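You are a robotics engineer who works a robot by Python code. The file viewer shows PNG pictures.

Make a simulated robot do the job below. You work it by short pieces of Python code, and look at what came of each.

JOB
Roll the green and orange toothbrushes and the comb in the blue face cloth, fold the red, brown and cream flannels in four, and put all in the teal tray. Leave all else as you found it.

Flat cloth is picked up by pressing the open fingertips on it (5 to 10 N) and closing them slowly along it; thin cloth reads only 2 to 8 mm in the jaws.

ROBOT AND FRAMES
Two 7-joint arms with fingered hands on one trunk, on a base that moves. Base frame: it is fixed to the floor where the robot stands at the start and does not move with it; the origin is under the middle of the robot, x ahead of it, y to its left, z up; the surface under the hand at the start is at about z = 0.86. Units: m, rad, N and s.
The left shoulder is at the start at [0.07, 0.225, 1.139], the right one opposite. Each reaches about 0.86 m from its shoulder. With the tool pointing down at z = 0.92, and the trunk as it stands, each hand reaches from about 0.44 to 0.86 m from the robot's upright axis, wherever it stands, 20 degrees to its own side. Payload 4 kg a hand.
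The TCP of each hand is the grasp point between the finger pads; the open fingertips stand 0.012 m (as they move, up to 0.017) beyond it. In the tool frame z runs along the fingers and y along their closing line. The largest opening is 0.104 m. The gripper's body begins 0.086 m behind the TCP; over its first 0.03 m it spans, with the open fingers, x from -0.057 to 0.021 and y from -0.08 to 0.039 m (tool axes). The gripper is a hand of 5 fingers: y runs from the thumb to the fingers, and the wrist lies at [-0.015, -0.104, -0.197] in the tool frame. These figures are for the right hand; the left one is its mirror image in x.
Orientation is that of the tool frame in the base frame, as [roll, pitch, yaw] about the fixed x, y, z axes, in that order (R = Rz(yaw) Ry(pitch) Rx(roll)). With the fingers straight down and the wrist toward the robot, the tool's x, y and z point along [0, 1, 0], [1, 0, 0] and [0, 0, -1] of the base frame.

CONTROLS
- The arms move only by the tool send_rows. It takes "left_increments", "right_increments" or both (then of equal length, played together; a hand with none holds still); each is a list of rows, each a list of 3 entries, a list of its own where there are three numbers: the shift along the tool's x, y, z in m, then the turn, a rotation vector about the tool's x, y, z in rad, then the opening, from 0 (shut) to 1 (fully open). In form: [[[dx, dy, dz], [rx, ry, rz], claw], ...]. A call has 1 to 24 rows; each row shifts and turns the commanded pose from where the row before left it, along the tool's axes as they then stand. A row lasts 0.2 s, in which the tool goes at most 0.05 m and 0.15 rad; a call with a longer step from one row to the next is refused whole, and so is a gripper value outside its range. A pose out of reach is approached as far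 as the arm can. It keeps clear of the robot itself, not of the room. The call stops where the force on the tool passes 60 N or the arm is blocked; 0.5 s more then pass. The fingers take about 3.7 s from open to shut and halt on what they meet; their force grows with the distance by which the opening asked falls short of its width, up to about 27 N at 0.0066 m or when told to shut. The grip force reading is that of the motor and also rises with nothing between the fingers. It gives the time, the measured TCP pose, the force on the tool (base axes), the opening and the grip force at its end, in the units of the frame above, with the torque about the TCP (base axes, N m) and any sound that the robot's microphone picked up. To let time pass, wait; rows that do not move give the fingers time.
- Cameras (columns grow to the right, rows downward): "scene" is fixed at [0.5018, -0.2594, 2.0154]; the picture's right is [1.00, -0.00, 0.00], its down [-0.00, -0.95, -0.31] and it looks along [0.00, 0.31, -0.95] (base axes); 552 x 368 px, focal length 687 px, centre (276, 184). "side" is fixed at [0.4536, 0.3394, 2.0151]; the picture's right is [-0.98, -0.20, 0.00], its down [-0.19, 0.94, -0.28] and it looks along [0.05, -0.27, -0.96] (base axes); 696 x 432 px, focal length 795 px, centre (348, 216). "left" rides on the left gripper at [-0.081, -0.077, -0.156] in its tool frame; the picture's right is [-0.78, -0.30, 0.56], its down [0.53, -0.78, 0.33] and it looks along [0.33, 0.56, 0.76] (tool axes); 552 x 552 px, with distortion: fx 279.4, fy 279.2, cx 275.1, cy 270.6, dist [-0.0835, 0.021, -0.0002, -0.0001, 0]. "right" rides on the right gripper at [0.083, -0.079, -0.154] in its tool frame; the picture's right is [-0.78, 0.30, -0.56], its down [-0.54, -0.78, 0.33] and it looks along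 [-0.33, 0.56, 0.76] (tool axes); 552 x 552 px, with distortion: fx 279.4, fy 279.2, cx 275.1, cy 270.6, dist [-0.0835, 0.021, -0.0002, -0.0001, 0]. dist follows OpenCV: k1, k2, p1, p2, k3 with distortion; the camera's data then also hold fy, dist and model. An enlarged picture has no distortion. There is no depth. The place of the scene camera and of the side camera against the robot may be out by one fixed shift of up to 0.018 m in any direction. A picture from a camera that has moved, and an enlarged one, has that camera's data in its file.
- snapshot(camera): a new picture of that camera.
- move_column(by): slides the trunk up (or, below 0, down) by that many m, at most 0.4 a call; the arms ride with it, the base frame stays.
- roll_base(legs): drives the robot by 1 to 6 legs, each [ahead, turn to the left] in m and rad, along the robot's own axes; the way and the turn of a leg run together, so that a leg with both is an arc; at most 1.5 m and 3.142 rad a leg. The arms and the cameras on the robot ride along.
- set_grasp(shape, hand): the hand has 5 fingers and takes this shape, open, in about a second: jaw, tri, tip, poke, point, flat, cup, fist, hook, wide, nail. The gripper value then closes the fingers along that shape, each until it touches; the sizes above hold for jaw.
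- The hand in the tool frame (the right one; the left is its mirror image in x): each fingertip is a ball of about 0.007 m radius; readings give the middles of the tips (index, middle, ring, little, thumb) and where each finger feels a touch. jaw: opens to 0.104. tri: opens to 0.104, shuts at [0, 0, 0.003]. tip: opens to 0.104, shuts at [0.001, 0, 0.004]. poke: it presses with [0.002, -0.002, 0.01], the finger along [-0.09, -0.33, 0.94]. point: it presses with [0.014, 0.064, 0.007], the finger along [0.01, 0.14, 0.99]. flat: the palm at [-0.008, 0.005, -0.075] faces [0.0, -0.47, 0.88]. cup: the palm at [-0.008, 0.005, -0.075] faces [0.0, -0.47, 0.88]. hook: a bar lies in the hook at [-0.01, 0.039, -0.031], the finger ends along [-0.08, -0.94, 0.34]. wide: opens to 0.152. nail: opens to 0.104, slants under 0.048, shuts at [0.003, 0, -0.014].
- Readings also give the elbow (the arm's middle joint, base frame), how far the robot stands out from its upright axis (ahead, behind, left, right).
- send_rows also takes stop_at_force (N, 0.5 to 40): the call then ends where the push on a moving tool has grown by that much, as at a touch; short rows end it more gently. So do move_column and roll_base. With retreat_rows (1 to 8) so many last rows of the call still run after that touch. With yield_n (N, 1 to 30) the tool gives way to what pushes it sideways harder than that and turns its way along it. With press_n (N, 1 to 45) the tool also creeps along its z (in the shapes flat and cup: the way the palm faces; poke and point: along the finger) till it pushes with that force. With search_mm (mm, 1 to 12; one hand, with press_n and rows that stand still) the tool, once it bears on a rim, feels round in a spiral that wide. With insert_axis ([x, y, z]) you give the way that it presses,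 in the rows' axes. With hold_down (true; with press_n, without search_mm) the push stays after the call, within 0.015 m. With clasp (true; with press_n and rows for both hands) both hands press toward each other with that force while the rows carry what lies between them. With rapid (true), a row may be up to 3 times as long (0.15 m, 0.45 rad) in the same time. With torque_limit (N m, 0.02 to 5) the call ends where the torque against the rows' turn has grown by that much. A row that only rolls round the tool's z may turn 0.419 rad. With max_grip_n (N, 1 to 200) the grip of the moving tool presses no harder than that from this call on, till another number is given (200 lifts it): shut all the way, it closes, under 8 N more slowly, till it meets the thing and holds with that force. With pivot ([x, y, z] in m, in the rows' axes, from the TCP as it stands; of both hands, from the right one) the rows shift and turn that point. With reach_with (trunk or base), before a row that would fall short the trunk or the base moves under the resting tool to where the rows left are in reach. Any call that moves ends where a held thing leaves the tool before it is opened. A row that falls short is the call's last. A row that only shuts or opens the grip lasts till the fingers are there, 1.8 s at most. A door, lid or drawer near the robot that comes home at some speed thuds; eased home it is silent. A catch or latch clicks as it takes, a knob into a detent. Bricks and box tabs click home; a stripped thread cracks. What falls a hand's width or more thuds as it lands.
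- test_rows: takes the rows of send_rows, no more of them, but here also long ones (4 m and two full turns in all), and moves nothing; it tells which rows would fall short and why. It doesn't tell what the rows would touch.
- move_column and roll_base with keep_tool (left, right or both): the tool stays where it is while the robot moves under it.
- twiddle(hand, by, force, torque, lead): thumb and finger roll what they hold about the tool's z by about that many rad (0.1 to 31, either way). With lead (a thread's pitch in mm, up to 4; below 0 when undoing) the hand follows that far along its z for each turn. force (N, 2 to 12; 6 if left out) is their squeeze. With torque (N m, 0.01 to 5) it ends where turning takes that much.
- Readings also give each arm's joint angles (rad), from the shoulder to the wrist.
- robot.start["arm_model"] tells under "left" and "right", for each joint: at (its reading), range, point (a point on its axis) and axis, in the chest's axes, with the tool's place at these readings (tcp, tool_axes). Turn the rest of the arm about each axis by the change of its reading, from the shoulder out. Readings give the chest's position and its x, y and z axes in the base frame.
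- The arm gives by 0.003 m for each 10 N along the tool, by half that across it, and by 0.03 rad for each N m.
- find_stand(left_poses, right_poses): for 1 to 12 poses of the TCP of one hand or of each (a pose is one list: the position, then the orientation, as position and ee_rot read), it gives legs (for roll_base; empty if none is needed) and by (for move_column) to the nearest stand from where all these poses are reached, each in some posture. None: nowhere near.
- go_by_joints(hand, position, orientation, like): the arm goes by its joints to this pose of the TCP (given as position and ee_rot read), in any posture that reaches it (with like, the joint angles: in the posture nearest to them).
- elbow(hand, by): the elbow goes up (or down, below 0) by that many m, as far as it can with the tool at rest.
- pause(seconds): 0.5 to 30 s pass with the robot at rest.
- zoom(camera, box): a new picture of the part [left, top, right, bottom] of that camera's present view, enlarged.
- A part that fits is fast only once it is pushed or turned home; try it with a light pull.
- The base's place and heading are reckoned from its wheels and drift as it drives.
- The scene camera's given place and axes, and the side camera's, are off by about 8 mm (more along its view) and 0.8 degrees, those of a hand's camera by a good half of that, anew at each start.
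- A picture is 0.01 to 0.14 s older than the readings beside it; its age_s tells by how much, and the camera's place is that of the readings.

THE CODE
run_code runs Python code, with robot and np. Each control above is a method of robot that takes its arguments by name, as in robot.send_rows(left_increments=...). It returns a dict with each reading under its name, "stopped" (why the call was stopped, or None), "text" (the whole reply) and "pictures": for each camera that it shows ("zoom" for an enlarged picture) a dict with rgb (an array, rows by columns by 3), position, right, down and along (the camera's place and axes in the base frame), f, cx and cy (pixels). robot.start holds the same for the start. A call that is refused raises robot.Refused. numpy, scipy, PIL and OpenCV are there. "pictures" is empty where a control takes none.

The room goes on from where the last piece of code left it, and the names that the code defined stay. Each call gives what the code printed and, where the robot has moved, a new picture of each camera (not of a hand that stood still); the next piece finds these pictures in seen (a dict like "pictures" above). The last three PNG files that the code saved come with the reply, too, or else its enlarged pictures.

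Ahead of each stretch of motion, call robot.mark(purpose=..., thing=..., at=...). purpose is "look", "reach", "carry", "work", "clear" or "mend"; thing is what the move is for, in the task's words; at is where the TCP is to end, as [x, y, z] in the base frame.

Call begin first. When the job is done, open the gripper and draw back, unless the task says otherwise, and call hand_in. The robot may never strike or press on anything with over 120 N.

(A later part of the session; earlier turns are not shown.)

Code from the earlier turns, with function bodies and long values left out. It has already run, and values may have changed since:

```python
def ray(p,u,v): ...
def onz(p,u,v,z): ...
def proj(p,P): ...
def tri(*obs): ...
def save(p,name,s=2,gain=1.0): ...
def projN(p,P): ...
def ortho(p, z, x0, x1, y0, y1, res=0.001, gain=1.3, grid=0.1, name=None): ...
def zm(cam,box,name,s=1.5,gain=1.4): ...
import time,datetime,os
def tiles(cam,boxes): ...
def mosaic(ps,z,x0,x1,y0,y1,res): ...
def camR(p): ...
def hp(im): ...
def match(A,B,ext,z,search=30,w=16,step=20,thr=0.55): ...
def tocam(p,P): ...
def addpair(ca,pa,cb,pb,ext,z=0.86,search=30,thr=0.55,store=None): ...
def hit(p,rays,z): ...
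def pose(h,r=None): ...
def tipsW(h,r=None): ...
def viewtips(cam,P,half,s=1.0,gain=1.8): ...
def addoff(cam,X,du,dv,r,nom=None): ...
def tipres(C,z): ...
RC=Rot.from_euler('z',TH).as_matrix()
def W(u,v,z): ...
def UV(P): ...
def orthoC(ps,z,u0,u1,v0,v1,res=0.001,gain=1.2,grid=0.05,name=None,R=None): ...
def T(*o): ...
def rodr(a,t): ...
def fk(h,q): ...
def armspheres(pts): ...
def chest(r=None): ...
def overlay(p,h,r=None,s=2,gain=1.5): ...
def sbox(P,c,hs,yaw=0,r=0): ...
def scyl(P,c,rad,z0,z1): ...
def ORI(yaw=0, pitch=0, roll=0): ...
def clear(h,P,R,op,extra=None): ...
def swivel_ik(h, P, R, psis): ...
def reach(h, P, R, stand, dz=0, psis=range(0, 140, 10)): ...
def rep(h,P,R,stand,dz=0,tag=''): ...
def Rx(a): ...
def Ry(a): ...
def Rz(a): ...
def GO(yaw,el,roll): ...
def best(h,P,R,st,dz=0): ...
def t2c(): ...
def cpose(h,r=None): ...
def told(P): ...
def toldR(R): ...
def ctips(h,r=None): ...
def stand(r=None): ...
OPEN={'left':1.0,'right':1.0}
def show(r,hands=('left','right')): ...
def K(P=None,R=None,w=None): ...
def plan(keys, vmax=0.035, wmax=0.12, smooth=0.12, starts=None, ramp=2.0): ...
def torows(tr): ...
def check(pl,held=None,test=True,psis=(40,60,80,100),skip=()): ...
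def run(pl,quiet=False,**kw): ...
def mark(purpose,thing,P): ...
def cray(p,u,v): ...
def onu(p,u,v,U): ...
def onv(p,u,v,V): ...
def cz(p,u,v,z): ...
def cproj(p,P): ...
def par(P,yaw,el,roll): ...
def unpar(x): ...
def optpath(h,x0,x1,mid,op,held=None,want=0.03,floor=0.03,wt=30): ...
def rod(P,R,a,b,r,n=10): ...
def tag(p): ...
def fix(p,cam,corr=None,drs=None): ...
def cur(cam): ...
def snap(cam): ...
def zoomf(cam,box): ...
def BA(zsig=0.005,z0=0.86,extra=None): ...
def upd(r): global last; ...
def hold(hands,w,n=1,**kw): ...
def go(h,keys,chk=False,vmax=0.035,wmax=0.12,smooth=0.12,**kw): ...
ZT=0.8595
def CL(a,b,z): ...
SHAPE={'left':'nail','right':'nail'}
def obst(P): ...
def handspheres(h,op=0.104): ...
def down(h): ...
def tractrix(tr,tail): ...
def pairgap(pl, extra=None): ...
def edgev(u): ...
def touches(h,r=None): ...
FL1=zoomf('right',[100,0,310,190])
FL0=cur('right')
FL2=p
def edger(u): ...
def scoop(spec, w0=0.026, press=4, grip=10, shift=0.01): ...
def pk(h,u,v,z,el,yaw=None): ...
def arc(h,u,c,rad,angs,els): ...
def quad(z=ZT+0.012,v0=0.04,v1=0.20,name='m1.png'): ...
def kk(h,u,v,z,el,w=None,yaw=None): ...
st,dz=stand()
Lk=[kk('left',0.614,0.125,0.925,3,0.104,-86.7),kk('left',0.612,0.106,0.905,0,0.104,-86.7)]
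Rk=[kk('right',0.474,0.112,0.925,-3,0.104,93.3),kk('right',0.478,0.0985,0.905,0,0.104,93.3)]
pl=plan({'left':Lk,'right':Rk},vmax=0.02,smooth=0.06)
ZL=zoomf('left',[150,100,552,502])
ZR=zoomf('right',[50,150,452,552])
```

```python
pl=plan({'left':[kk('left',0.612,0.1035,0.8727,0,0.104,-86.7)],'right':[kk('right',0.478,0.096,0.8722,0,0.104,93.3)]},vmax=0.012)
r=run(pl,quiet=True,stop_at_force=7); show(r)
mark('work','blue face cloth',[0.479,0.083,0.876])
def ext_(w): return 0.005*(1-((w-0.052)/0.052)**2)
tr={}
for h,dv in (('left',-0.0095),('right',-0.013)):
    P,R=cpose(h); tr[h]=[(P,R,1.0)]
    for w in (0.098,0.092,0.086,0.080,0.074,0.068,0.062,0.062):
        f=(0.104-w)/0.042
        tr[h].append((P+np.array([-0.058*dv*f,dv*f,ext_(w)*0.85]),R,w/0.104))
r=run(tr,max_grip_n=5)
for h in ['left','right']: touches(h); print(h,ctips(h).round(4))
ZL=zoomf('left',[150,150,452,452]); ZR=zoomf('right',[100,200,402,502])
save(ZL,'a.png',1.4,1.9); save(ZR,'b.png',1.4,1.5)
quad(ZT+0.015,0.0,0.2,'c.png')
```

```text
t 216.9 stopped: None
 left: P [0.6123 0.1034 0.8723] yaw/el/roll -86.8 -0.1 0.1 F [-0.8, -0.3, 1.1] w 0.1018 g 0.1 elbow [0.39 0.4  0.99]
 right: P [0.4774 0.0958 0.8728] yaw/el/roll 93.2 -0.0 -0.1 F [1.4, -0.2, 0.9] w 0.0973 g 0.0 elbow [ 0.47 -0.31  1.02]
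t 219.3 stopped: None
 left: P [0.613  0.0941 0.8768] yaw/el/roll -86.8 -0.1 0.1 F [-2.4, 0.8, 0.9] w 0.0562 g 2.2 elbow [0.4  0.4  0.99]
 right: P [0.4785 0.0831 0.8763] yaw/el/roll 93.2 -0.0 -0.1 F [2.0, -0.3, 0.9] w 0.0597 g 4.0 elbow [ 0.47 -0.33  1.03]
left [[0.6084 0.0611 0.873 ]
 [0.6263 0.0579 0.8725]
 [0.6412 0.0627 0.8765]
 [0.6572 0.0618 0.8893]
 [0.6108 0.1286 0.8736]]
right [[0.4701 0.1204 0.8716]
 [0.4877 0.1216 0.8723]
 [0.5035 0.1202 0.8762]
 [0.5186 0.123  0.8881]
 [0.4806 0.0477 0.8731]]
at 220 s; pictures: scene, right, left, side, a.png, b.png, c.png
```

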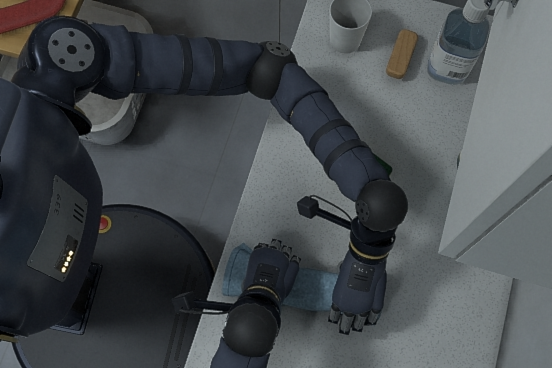

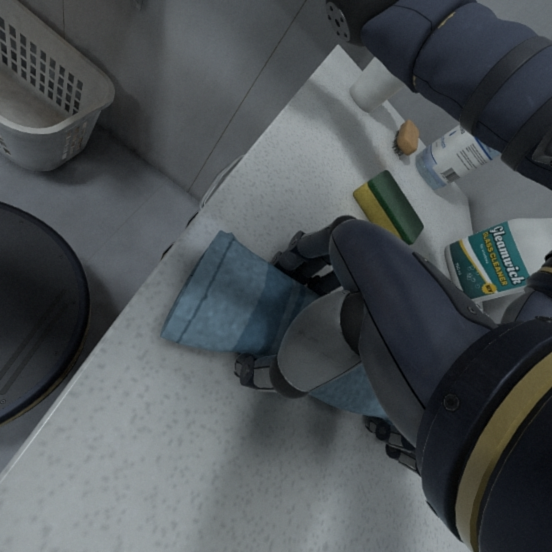

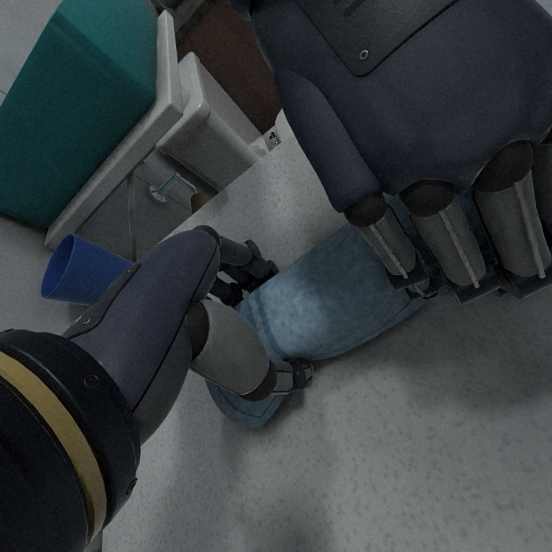

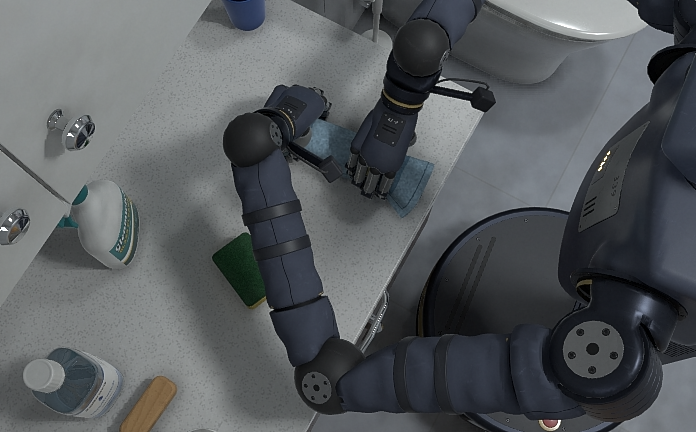

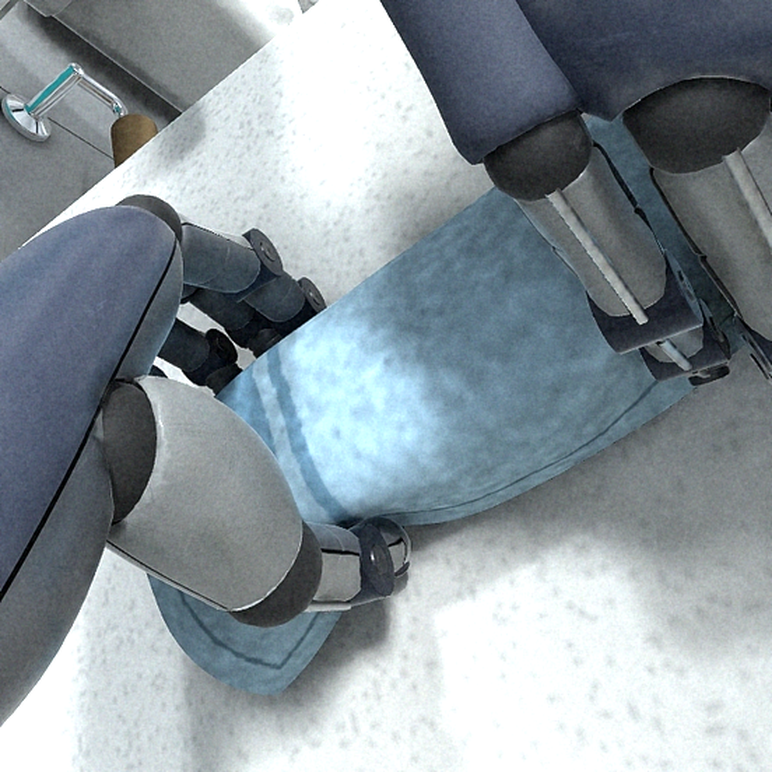

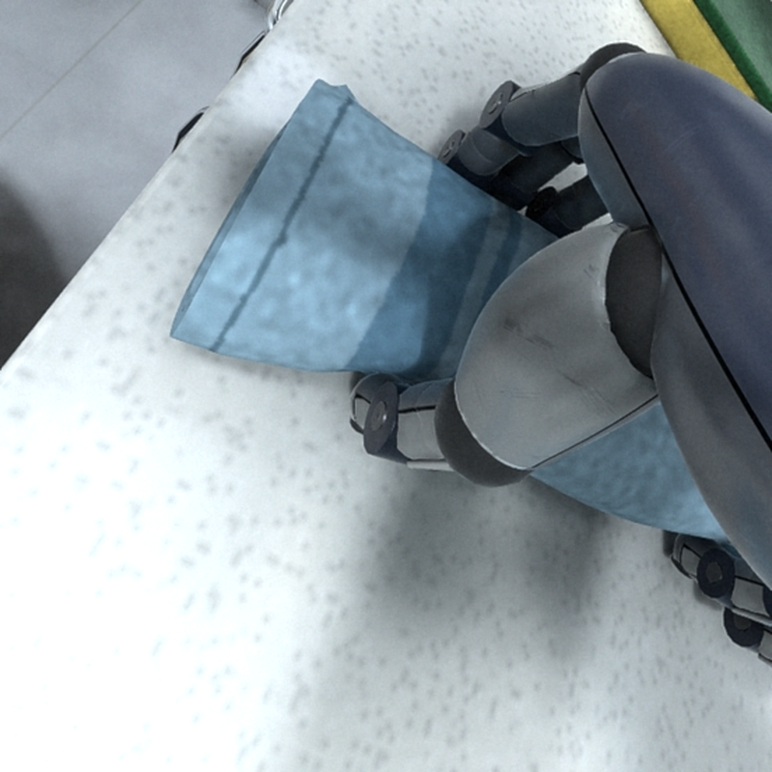

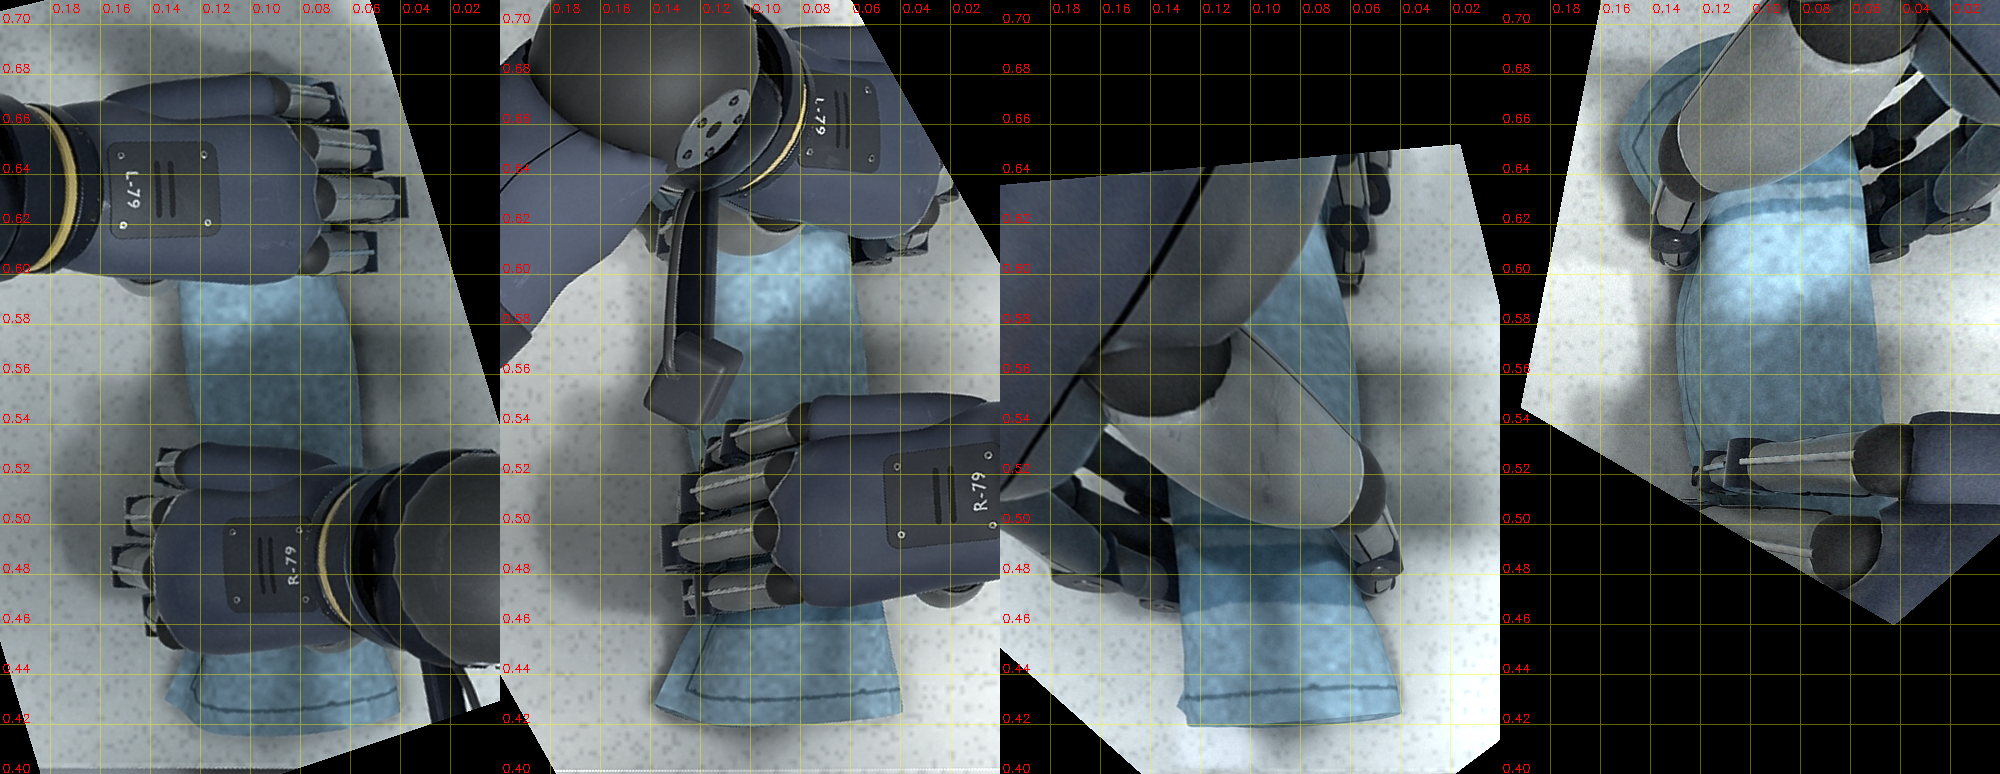

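```python
def rollkeys(seq):
    # seq: (dv, z, angle) for both hands
    return {'left':[kk('left',0.613-0.058*dv,0.094+dv,z,a,None,-86.7) for dv,z,a in seq],
            'right':[kk('right',0.4785-0.058*dv,0.083+dv,z,-a,None,93.3) for dv,z,a in seq]}
pl=plan(rollkeys([(0,0.890,6),(-0.004,0.905,28),(-0.004,0.910,50),(0.012,0.903,50)]),vmax=0.015,wmax=0.1,smooth=0.05)
check(pl); pairgap(pl)
for h in ['left','right']:
    print(h,[round(clear(h,P,R,0.058)[1],4) for P,R,w in pl[h]])
```

```text
left 12 rows; hand {'sponge': (0.021, 12)} low 0.0034 arm {'sponge': (0.009, 12, 40)} joint margin 0.76
right 12 rows; hand {} low 0.0033 arm {} joint margin 0.34
  test: every row is in reach
left fingertips at the last pose, as now bent (base frame): [[0.606, -0.105, 0.924], [0.622, -0.111, 0.925], [0.639, -0.109, 0.924], [0.656, -0.104, 0.932], [0.621, -0.066, 0.875]]
right fingertips at the last pose, as now bent (base frame): [[0.484, -0.035, 0.875], [0.501, -0.04, 0.876], [0.516, -0.043, 0.88], [0.535, -0.037, 0.887], [0.48, -0.078, 0.927]]
hand gap 0.053 at row 9
left [0.0047, 0.0075, 0.0135, 0.0151, 0.0156, 0.0162, 0.0166, 0.0152, 0.0138, 0.0127, 0.0107, 0.0064, 0.0049]
right [0.0042, 0.0066, 0.0129, 0.0146, 0.0151, 0.0158, 0.0162, 0.0149, 0.0135, 0.0125, 0.0106, 0.0063, 0.0048]
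at 220 s; pictures: scene, side
```

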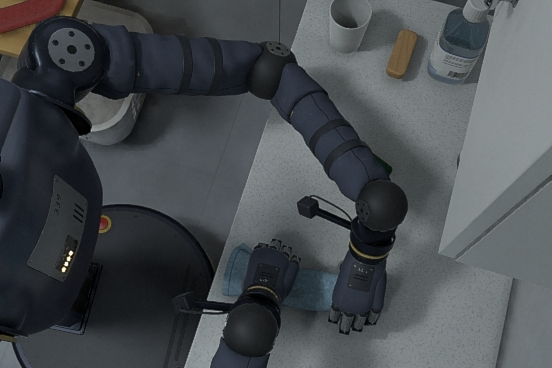

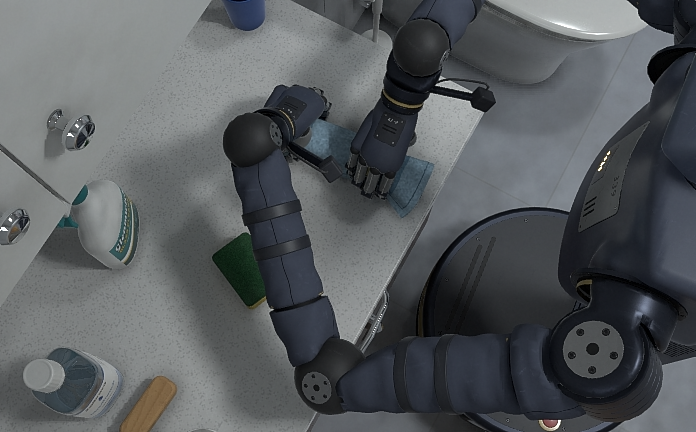

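```python
mark('work','blue face cloth',[0.479,0.078,0.903])
hold(['left','right'],[0.052,0.046],max_grip_n=5)
pl=plan(rollkeys([(-0.002,0.890,6),(-0.014,0.905,28),(-0.022,0.911,50),(-0.005,0.902,50)]),vmax=0.015,wmax=0.1,smooth=0.05)
r=run(pl)
for h in ['left','right']: touches(h)
ZL=zoomf('left',[150,150,452,452]); ZR=zoomf('right',[100,200,402,502])
save(ZL,'a.png',1.4,1.9); save(ZR,'b.png',1.4,1.5)
quad(ZT+0.025,0.0,0.2,'c.png')
```

```text
t 221.0 stopped: None
 left: P [0.6129 0.0941 0.8769] yaw/el/roll -86.8 -0.1 0.1 F [-2.6, 0.3, 1.2] w 0.0418 g 0.9 elbow [0.4  0.4  0.99]
 right: P [0.4784 0.0831 0.8765] yaw/el/roll 93.3 0.1 -0.1 F [2.2, 0.0, 1.1] w 0.041 g 1.4 elbow [ 0.47 -0.33  1.03]
t 223.4 stopped: stopped in row 8 (left hand): the held thing left the tool; the commanded pose is now the measured one
 left: P [0.6139 0.0778 0.9054] yaw/el/roll -86.5 31.3 0.1 F [0.1, 0.1, 0.9] w 0.046 g 0.1 elbow [0.35 0.4  0.94]
 right: P [0.4797 0.0669 0.9064] yaw/el/roll 93.2 -31.7 0.1 F [0.3, 0.3, -1.2] w 0.0441 g 0.1 elbow [ 0.51 -0.23  1.1 ]
at 224 s; pictures: scene, right, left, side, a.png, b.png, c.png
```

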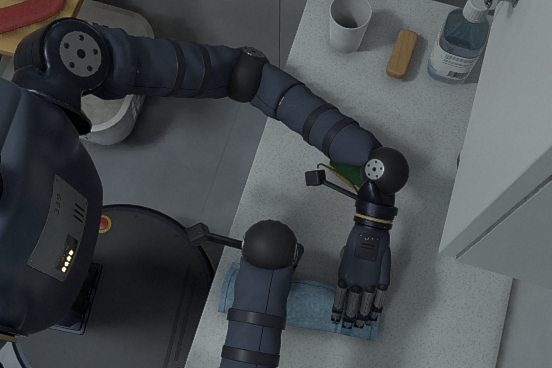

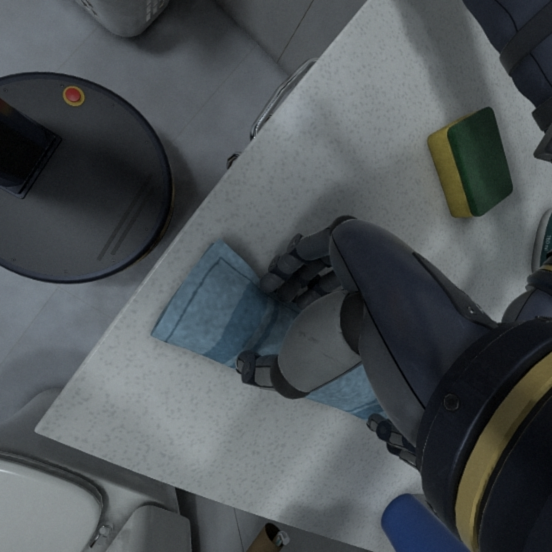

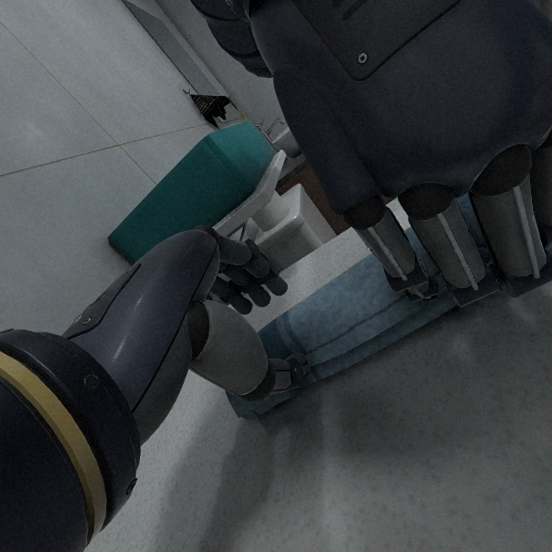

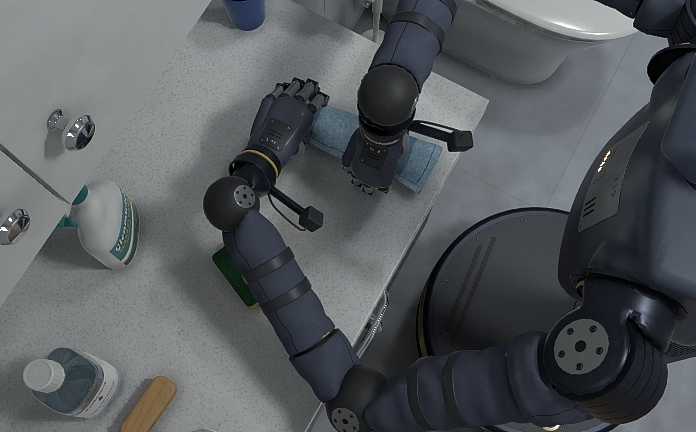

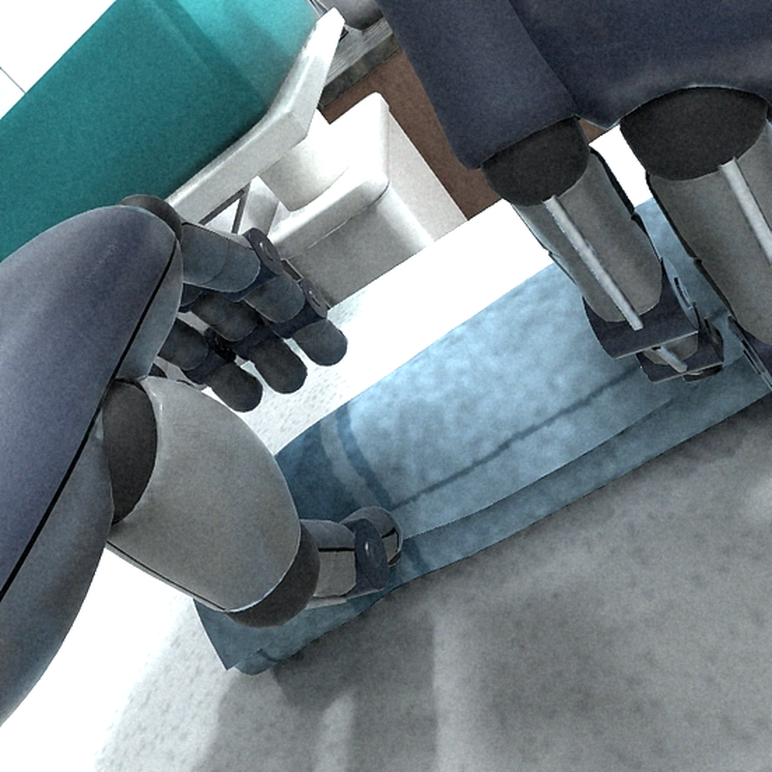

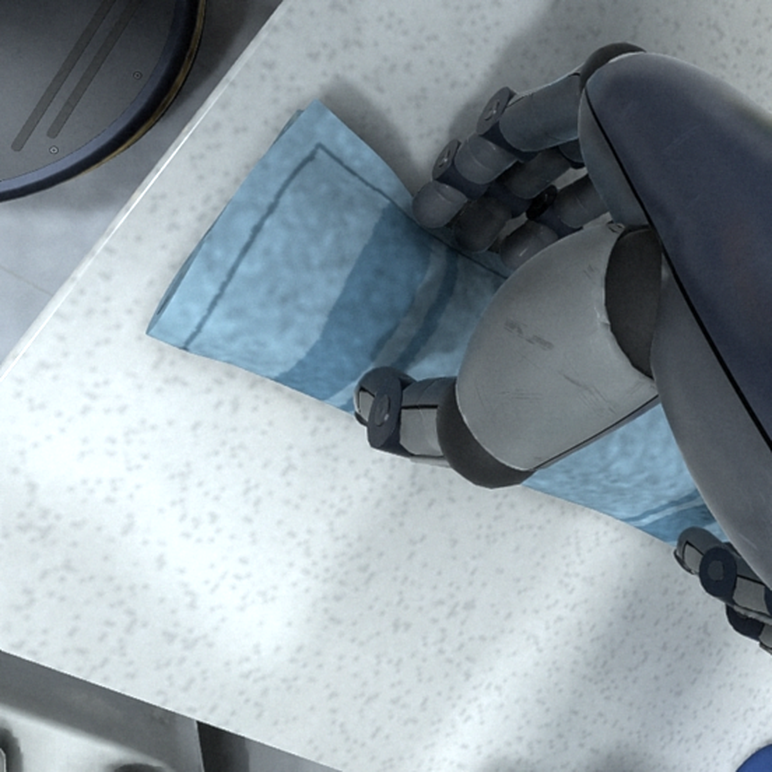

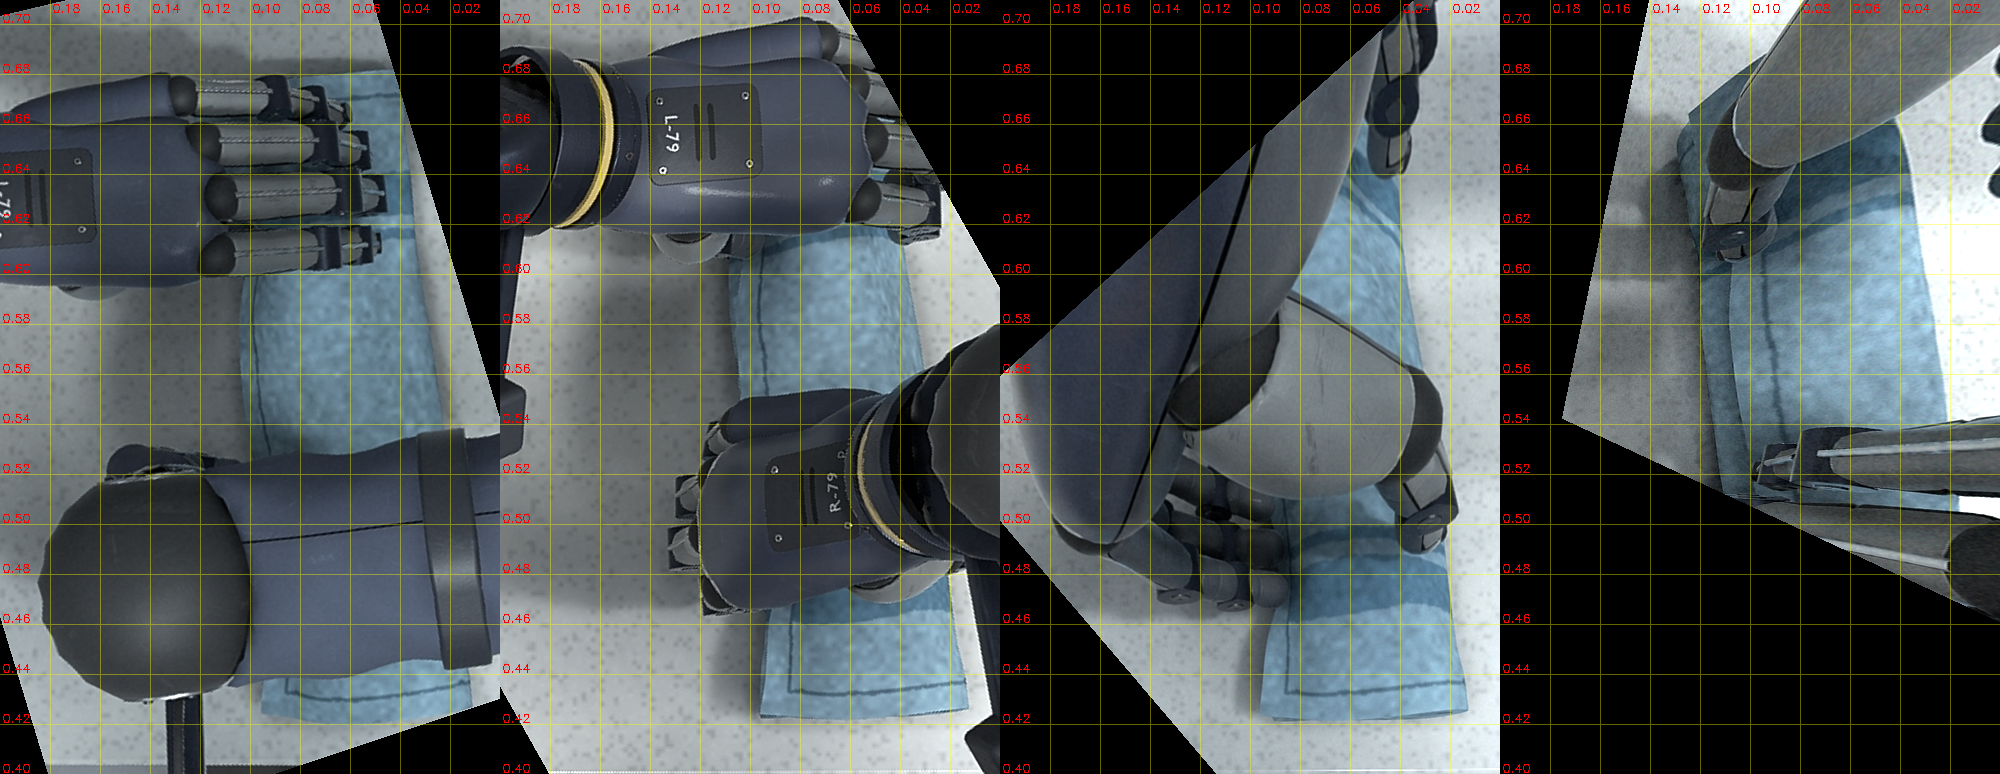

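```python
a=zoomf('right',[135,225,265,355]); save(a,'a.png',1.6,1.6)
b=zoomf('scene',[200,240,400,368]); save(b,'b.png',2,1.5)
c=zoomf('left',[215,320,335,440]); save(c,'c.png',1.6,2.6)
for h in ['left','right']: print(h,ctips(h).round(4))
```

```text
left [[0.6093 0.0501 0.9176]
 [0.6254 0.051  0.9172]
 [0.6431 0.0535 0.9206]
 [0.6575 0.0586 0.932 ]
 [0.6126 0.103  0.8865]]
right [[0.4723 0.0905 0.8871]
 [0.4897 0.0905 0.8874]
 [0.5054 0.0953 0.8898]
 [0.521  0.1036 0.8994]
 [0.4816 0.04   0.9197]]
at 224 s; pictures: a.png, b.png, c.png
```

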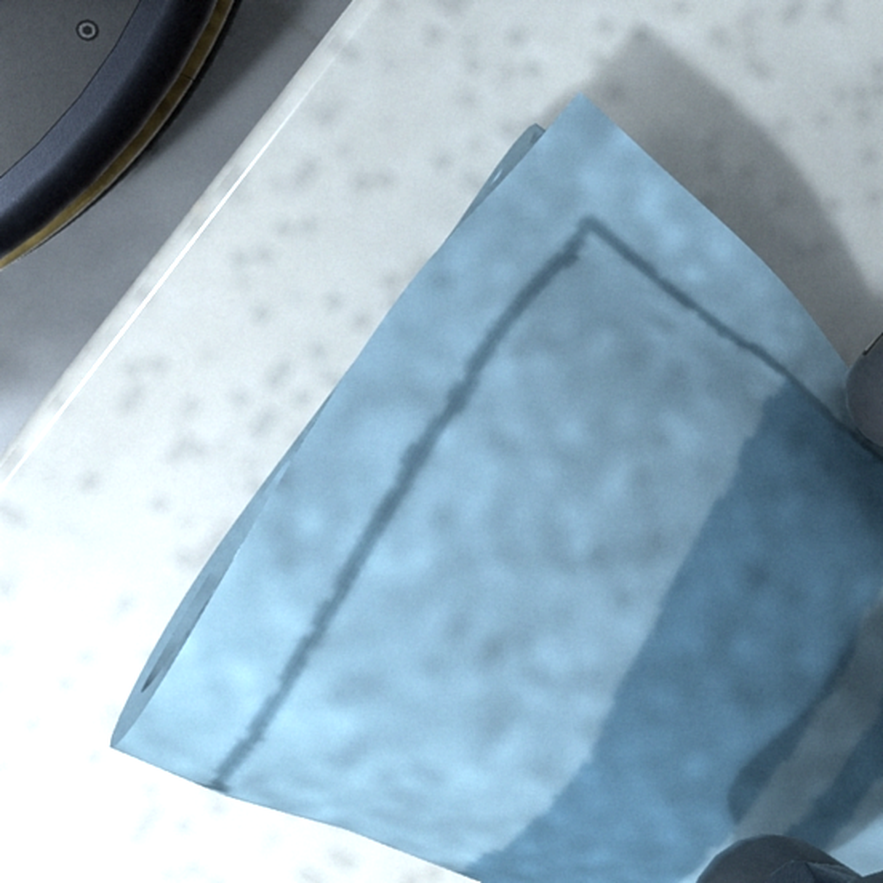

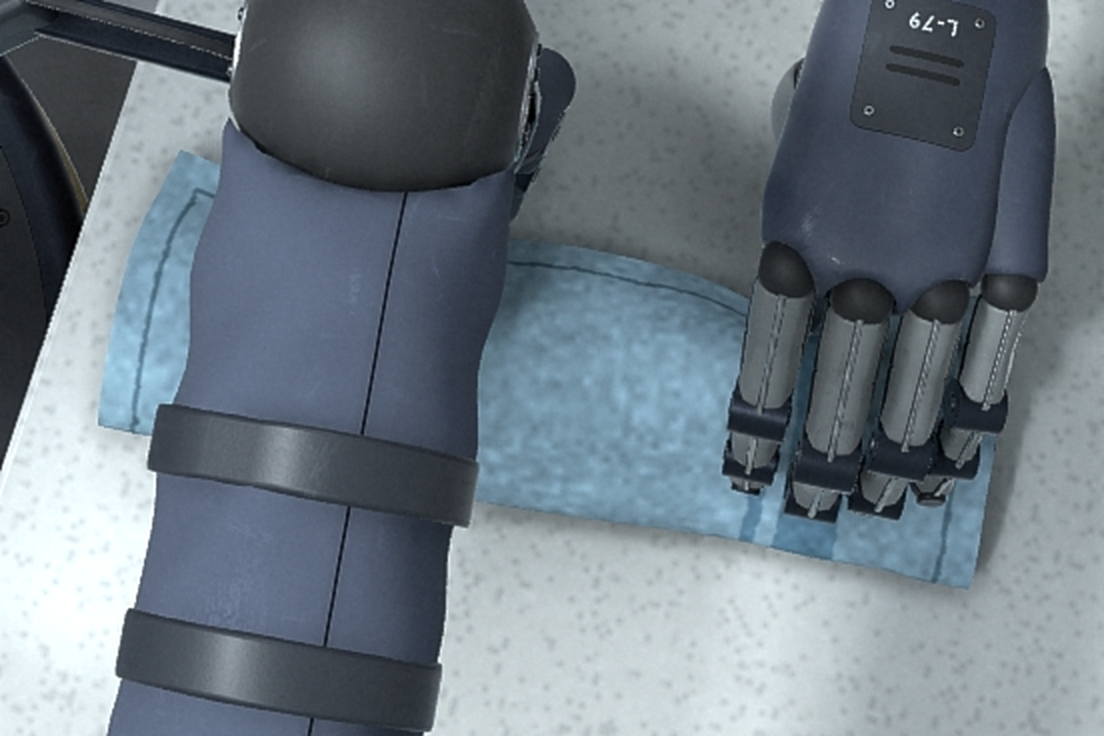

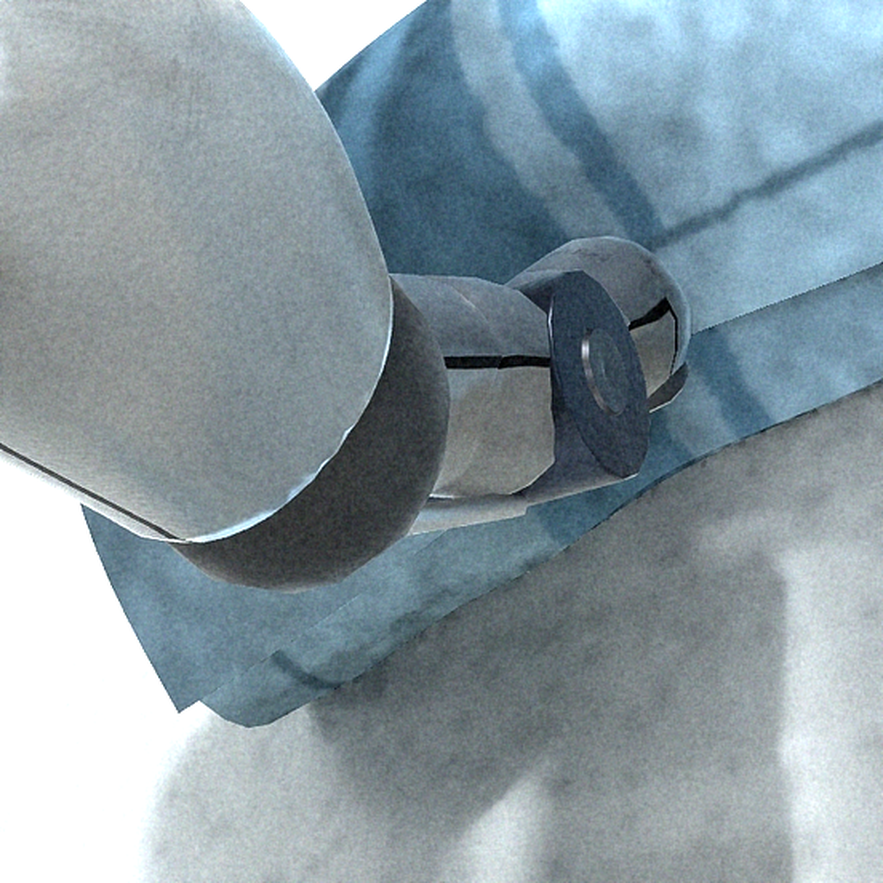

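```python
Lk=[K(cpose('left')[0]+np.array([0,0.006,0.004]),None,0.08),kk('left',0.612,0.12,0.94,22,0.104,-86.7),kk('left',0.60,0.22,0.99,10,0.104,-80)]
Rk=[K(cpose('right')[0]+np.array([0,0.006,0.004]),None,0.08),kk('right',0.475,0.09,0.945,-20,0.104,93.3),K(np.array([0.455,0.075,0.945]),GO(93.3,-15,-40),0.104)]
print((GO(93.3,-15,-40)@np.array([0.083,-0.079,-0.154])).round(3),(GO(93.3,-15,40)@np.array([0.083,-0.079,-0.154])).round(3))
```

```text
[-0.159 -0.069  0.083] [ 0.037 -0.03   0.186]
at 224 s; pictures: none, as the robot has not moved
```

```python
mark('look','blue face cloth',[0.45,0.10,0.945])
Rk=[K(cpose('right')[0]+np.array([0,0.006,0.004]),None,0.08),kk('right',0.475,0.092,0.948,-25,0.104,93.3),K(np.array([0.45,0.10,0.95]),GO(85,-20,-42),0.104)]
p0=plan({'left':Lk[:1],'right':Rk[:1]},vmax=0.005,ramp=0.5)
p1=plan({'left':Lk[1:],'right':Rk[1:]},vmax=0.03,smooth=0.06,starts={h:p0[h][-1] for h in p0})
pl={h:p0[h]+p1[h][1:] for h in p0}
check(pl); pairgap(pl)
```

```text
left 12 rows; hand {} low 0.0119 arm {} joint margin 0.72
right 12 rows; hand {} low 0.0122 arm {} joint margin 0.22
  test: every row is in reach
left fingertips at the last pose, as now bent (base frame): [[0.63, -0.001, 0.991], [0.647, -0.003, 0.991], [0.663, -0.005, 0.995], [0.679, -0.007, 1.007], [0.644, 0.058, 0.982]]
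right fingertips at the last pose, as now bent (base frame): [[0.469, -0.016, 0.933], [0.482, -0.018, 0.944], [0.493, -0.016, 0.957], [0.5, -0.01, 0.974], [0.451, -0.068, 0.958]]
hand gap 0.052 at row 0
at 224 s; pictures: scene, side
```

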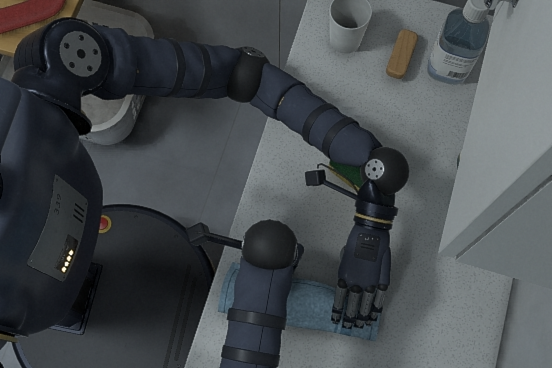

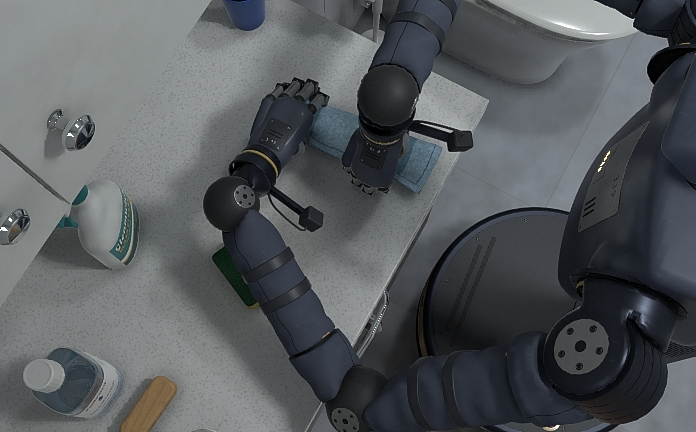

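```python
r=run(pl)
p=fix(snap('right'),'right') if False else None
ZR=zoomf('right',[0,0,552,552])
c=cproj(ZR,np.array([0.425,0.06,0.878])); print(c)
c=np.array(c).ravel()
a=zoomf('right',[c[0]-85,c[1]-85,c[0]+85,c[1]+85]); save(a,'a.png',1.6,1.6); A_=a
ZL=zoomf('left',[150,50,552,452]); save(ZL,'b.png',1.4,1.9)
quad(ZT+0.02,-0.02,0.18,'c.png')
```

```text
t 226.5 stopped: None
 left: P [0.6003 0.2202 0.9896] yaw/el/roll -79.9 9.9 -0.2 F [0.6, -0.5, 0.7] w 0.1022 g 0.1 elbow [0.35 0.48 1.02]
 right: P [0.4501 0.1004 0.9507] yaw/el/roll 84.8 -20.2 -41.8 F [1.7, -1.1, -0.8] w 0.0992 g 0.2 elbow [ 0.51 -0.18  1.15]
[152.5603 301.4217]
at 226 s; pictures: scene, right, left, side, a.png, b.png, c.png
```

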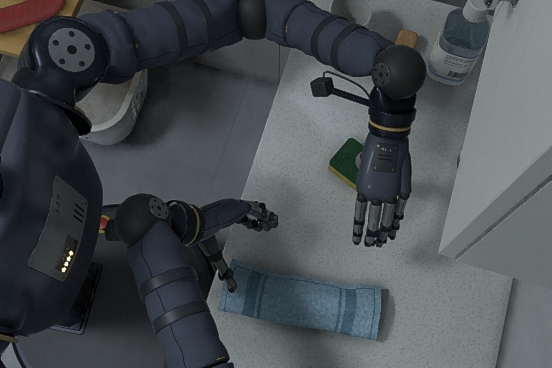

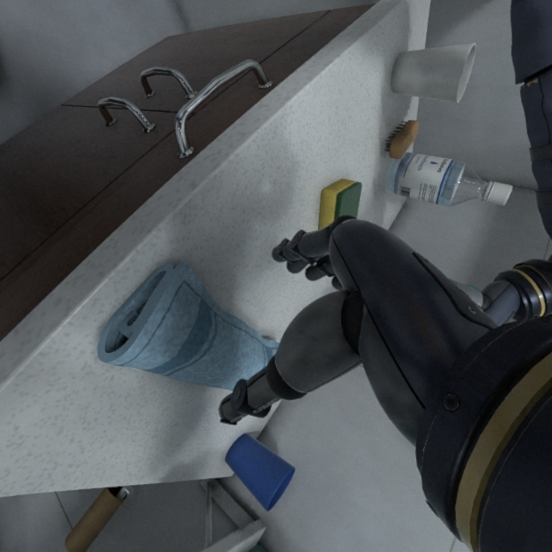

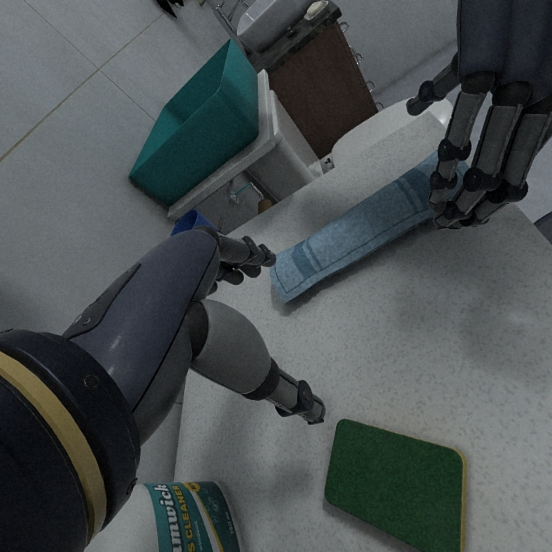

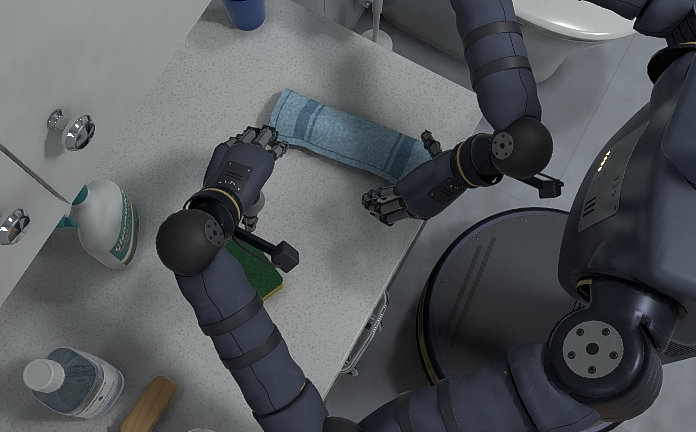

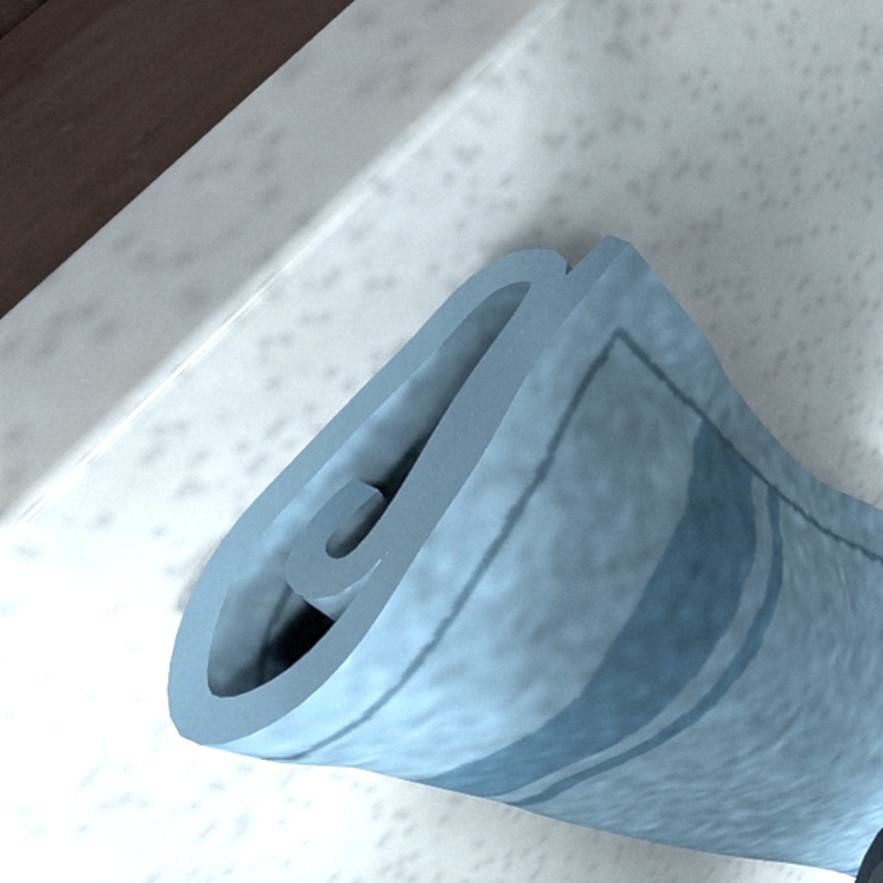

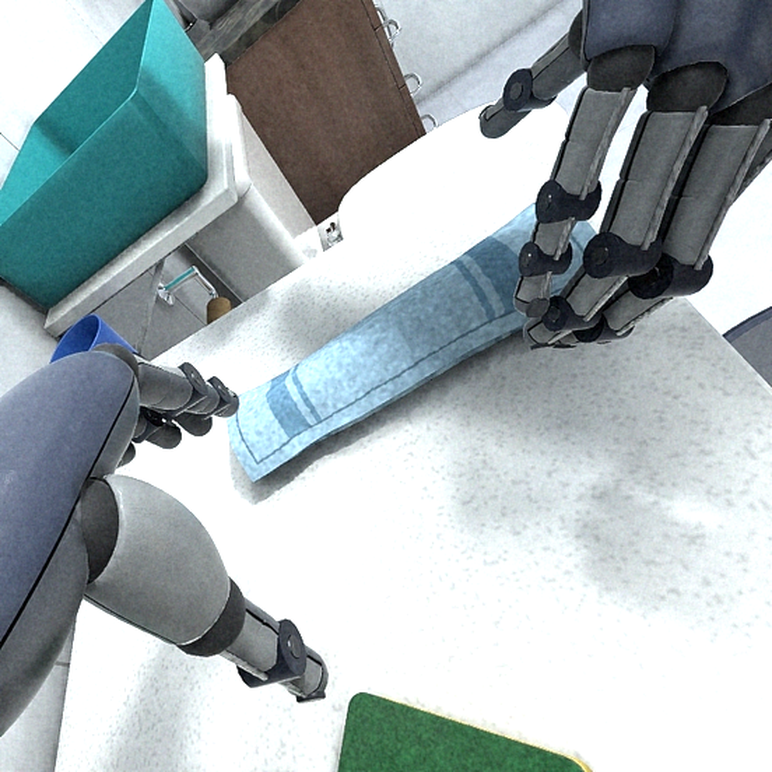

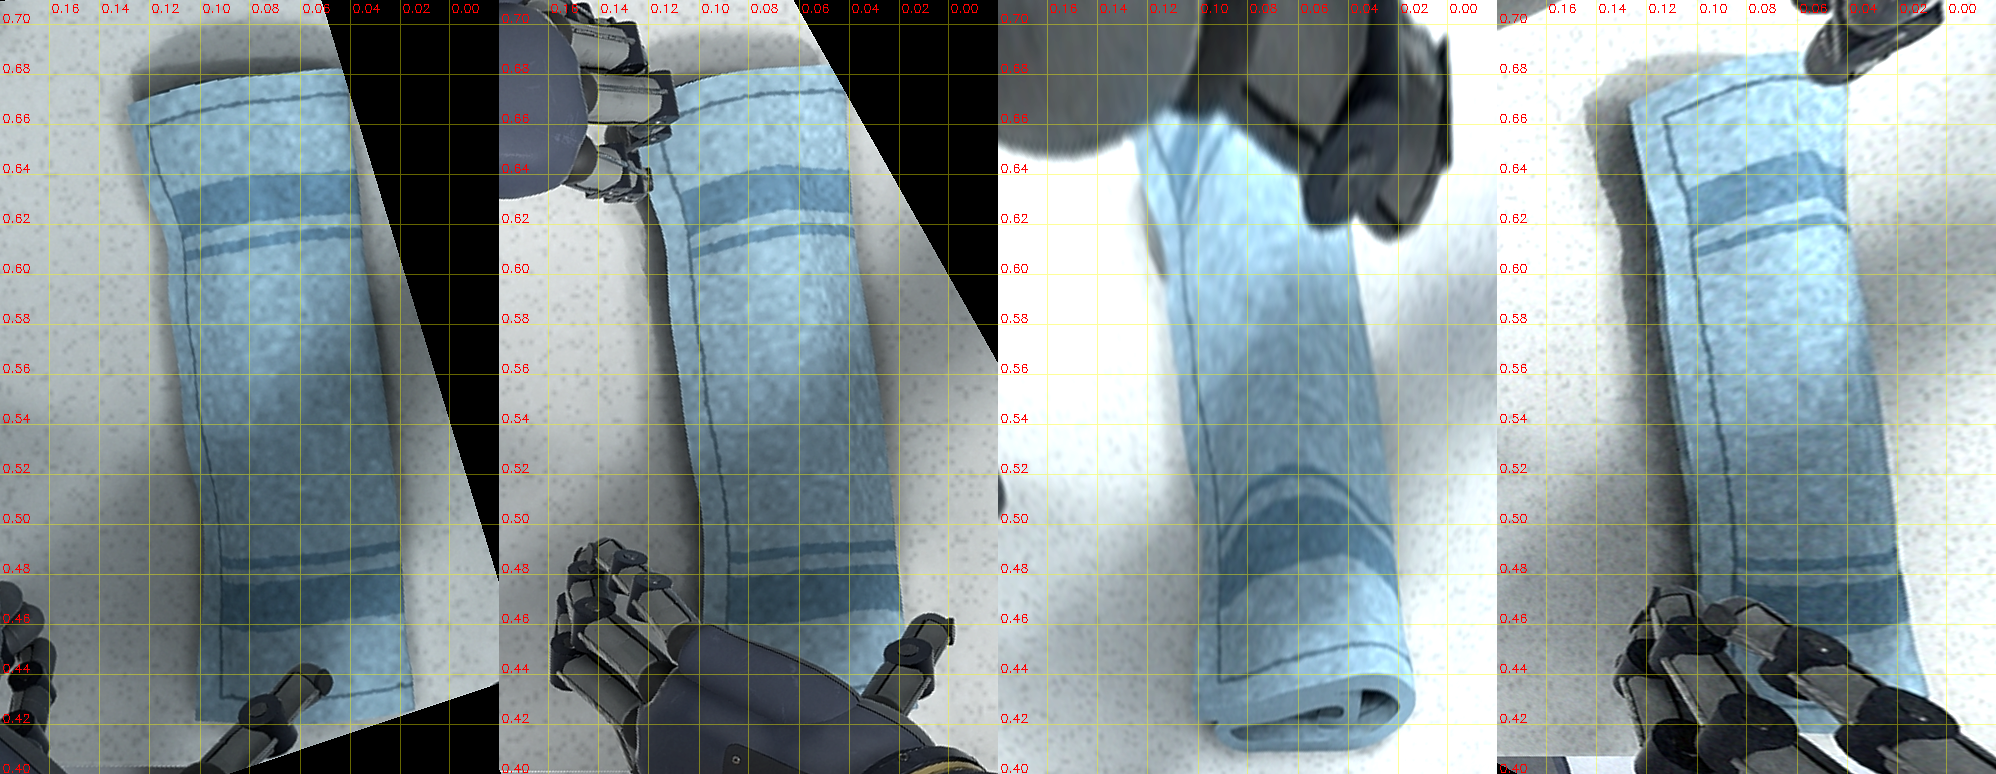

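```python
ROLL_END=A_
for i,p in enumerate([FL0,FL1,FL2]):
    print(i,p['rgb'].shape,p['f'],np.round(RC.T@np.array(p['position']),3))
    save(p,'abc'[i]+'.png',1.6,1.5)
```

```text
0 (552, 552, 3) 279.4 [ 0.393 -0.057  0.992]
1 (552, 552, 3) 678.1 [ 0.393 -0.057  0.992]
2 (552, 552, 3) 804.0 [ 0.393 -0.057  0.992]
at 226 s; pictures: a.png, b.png, c.png
```

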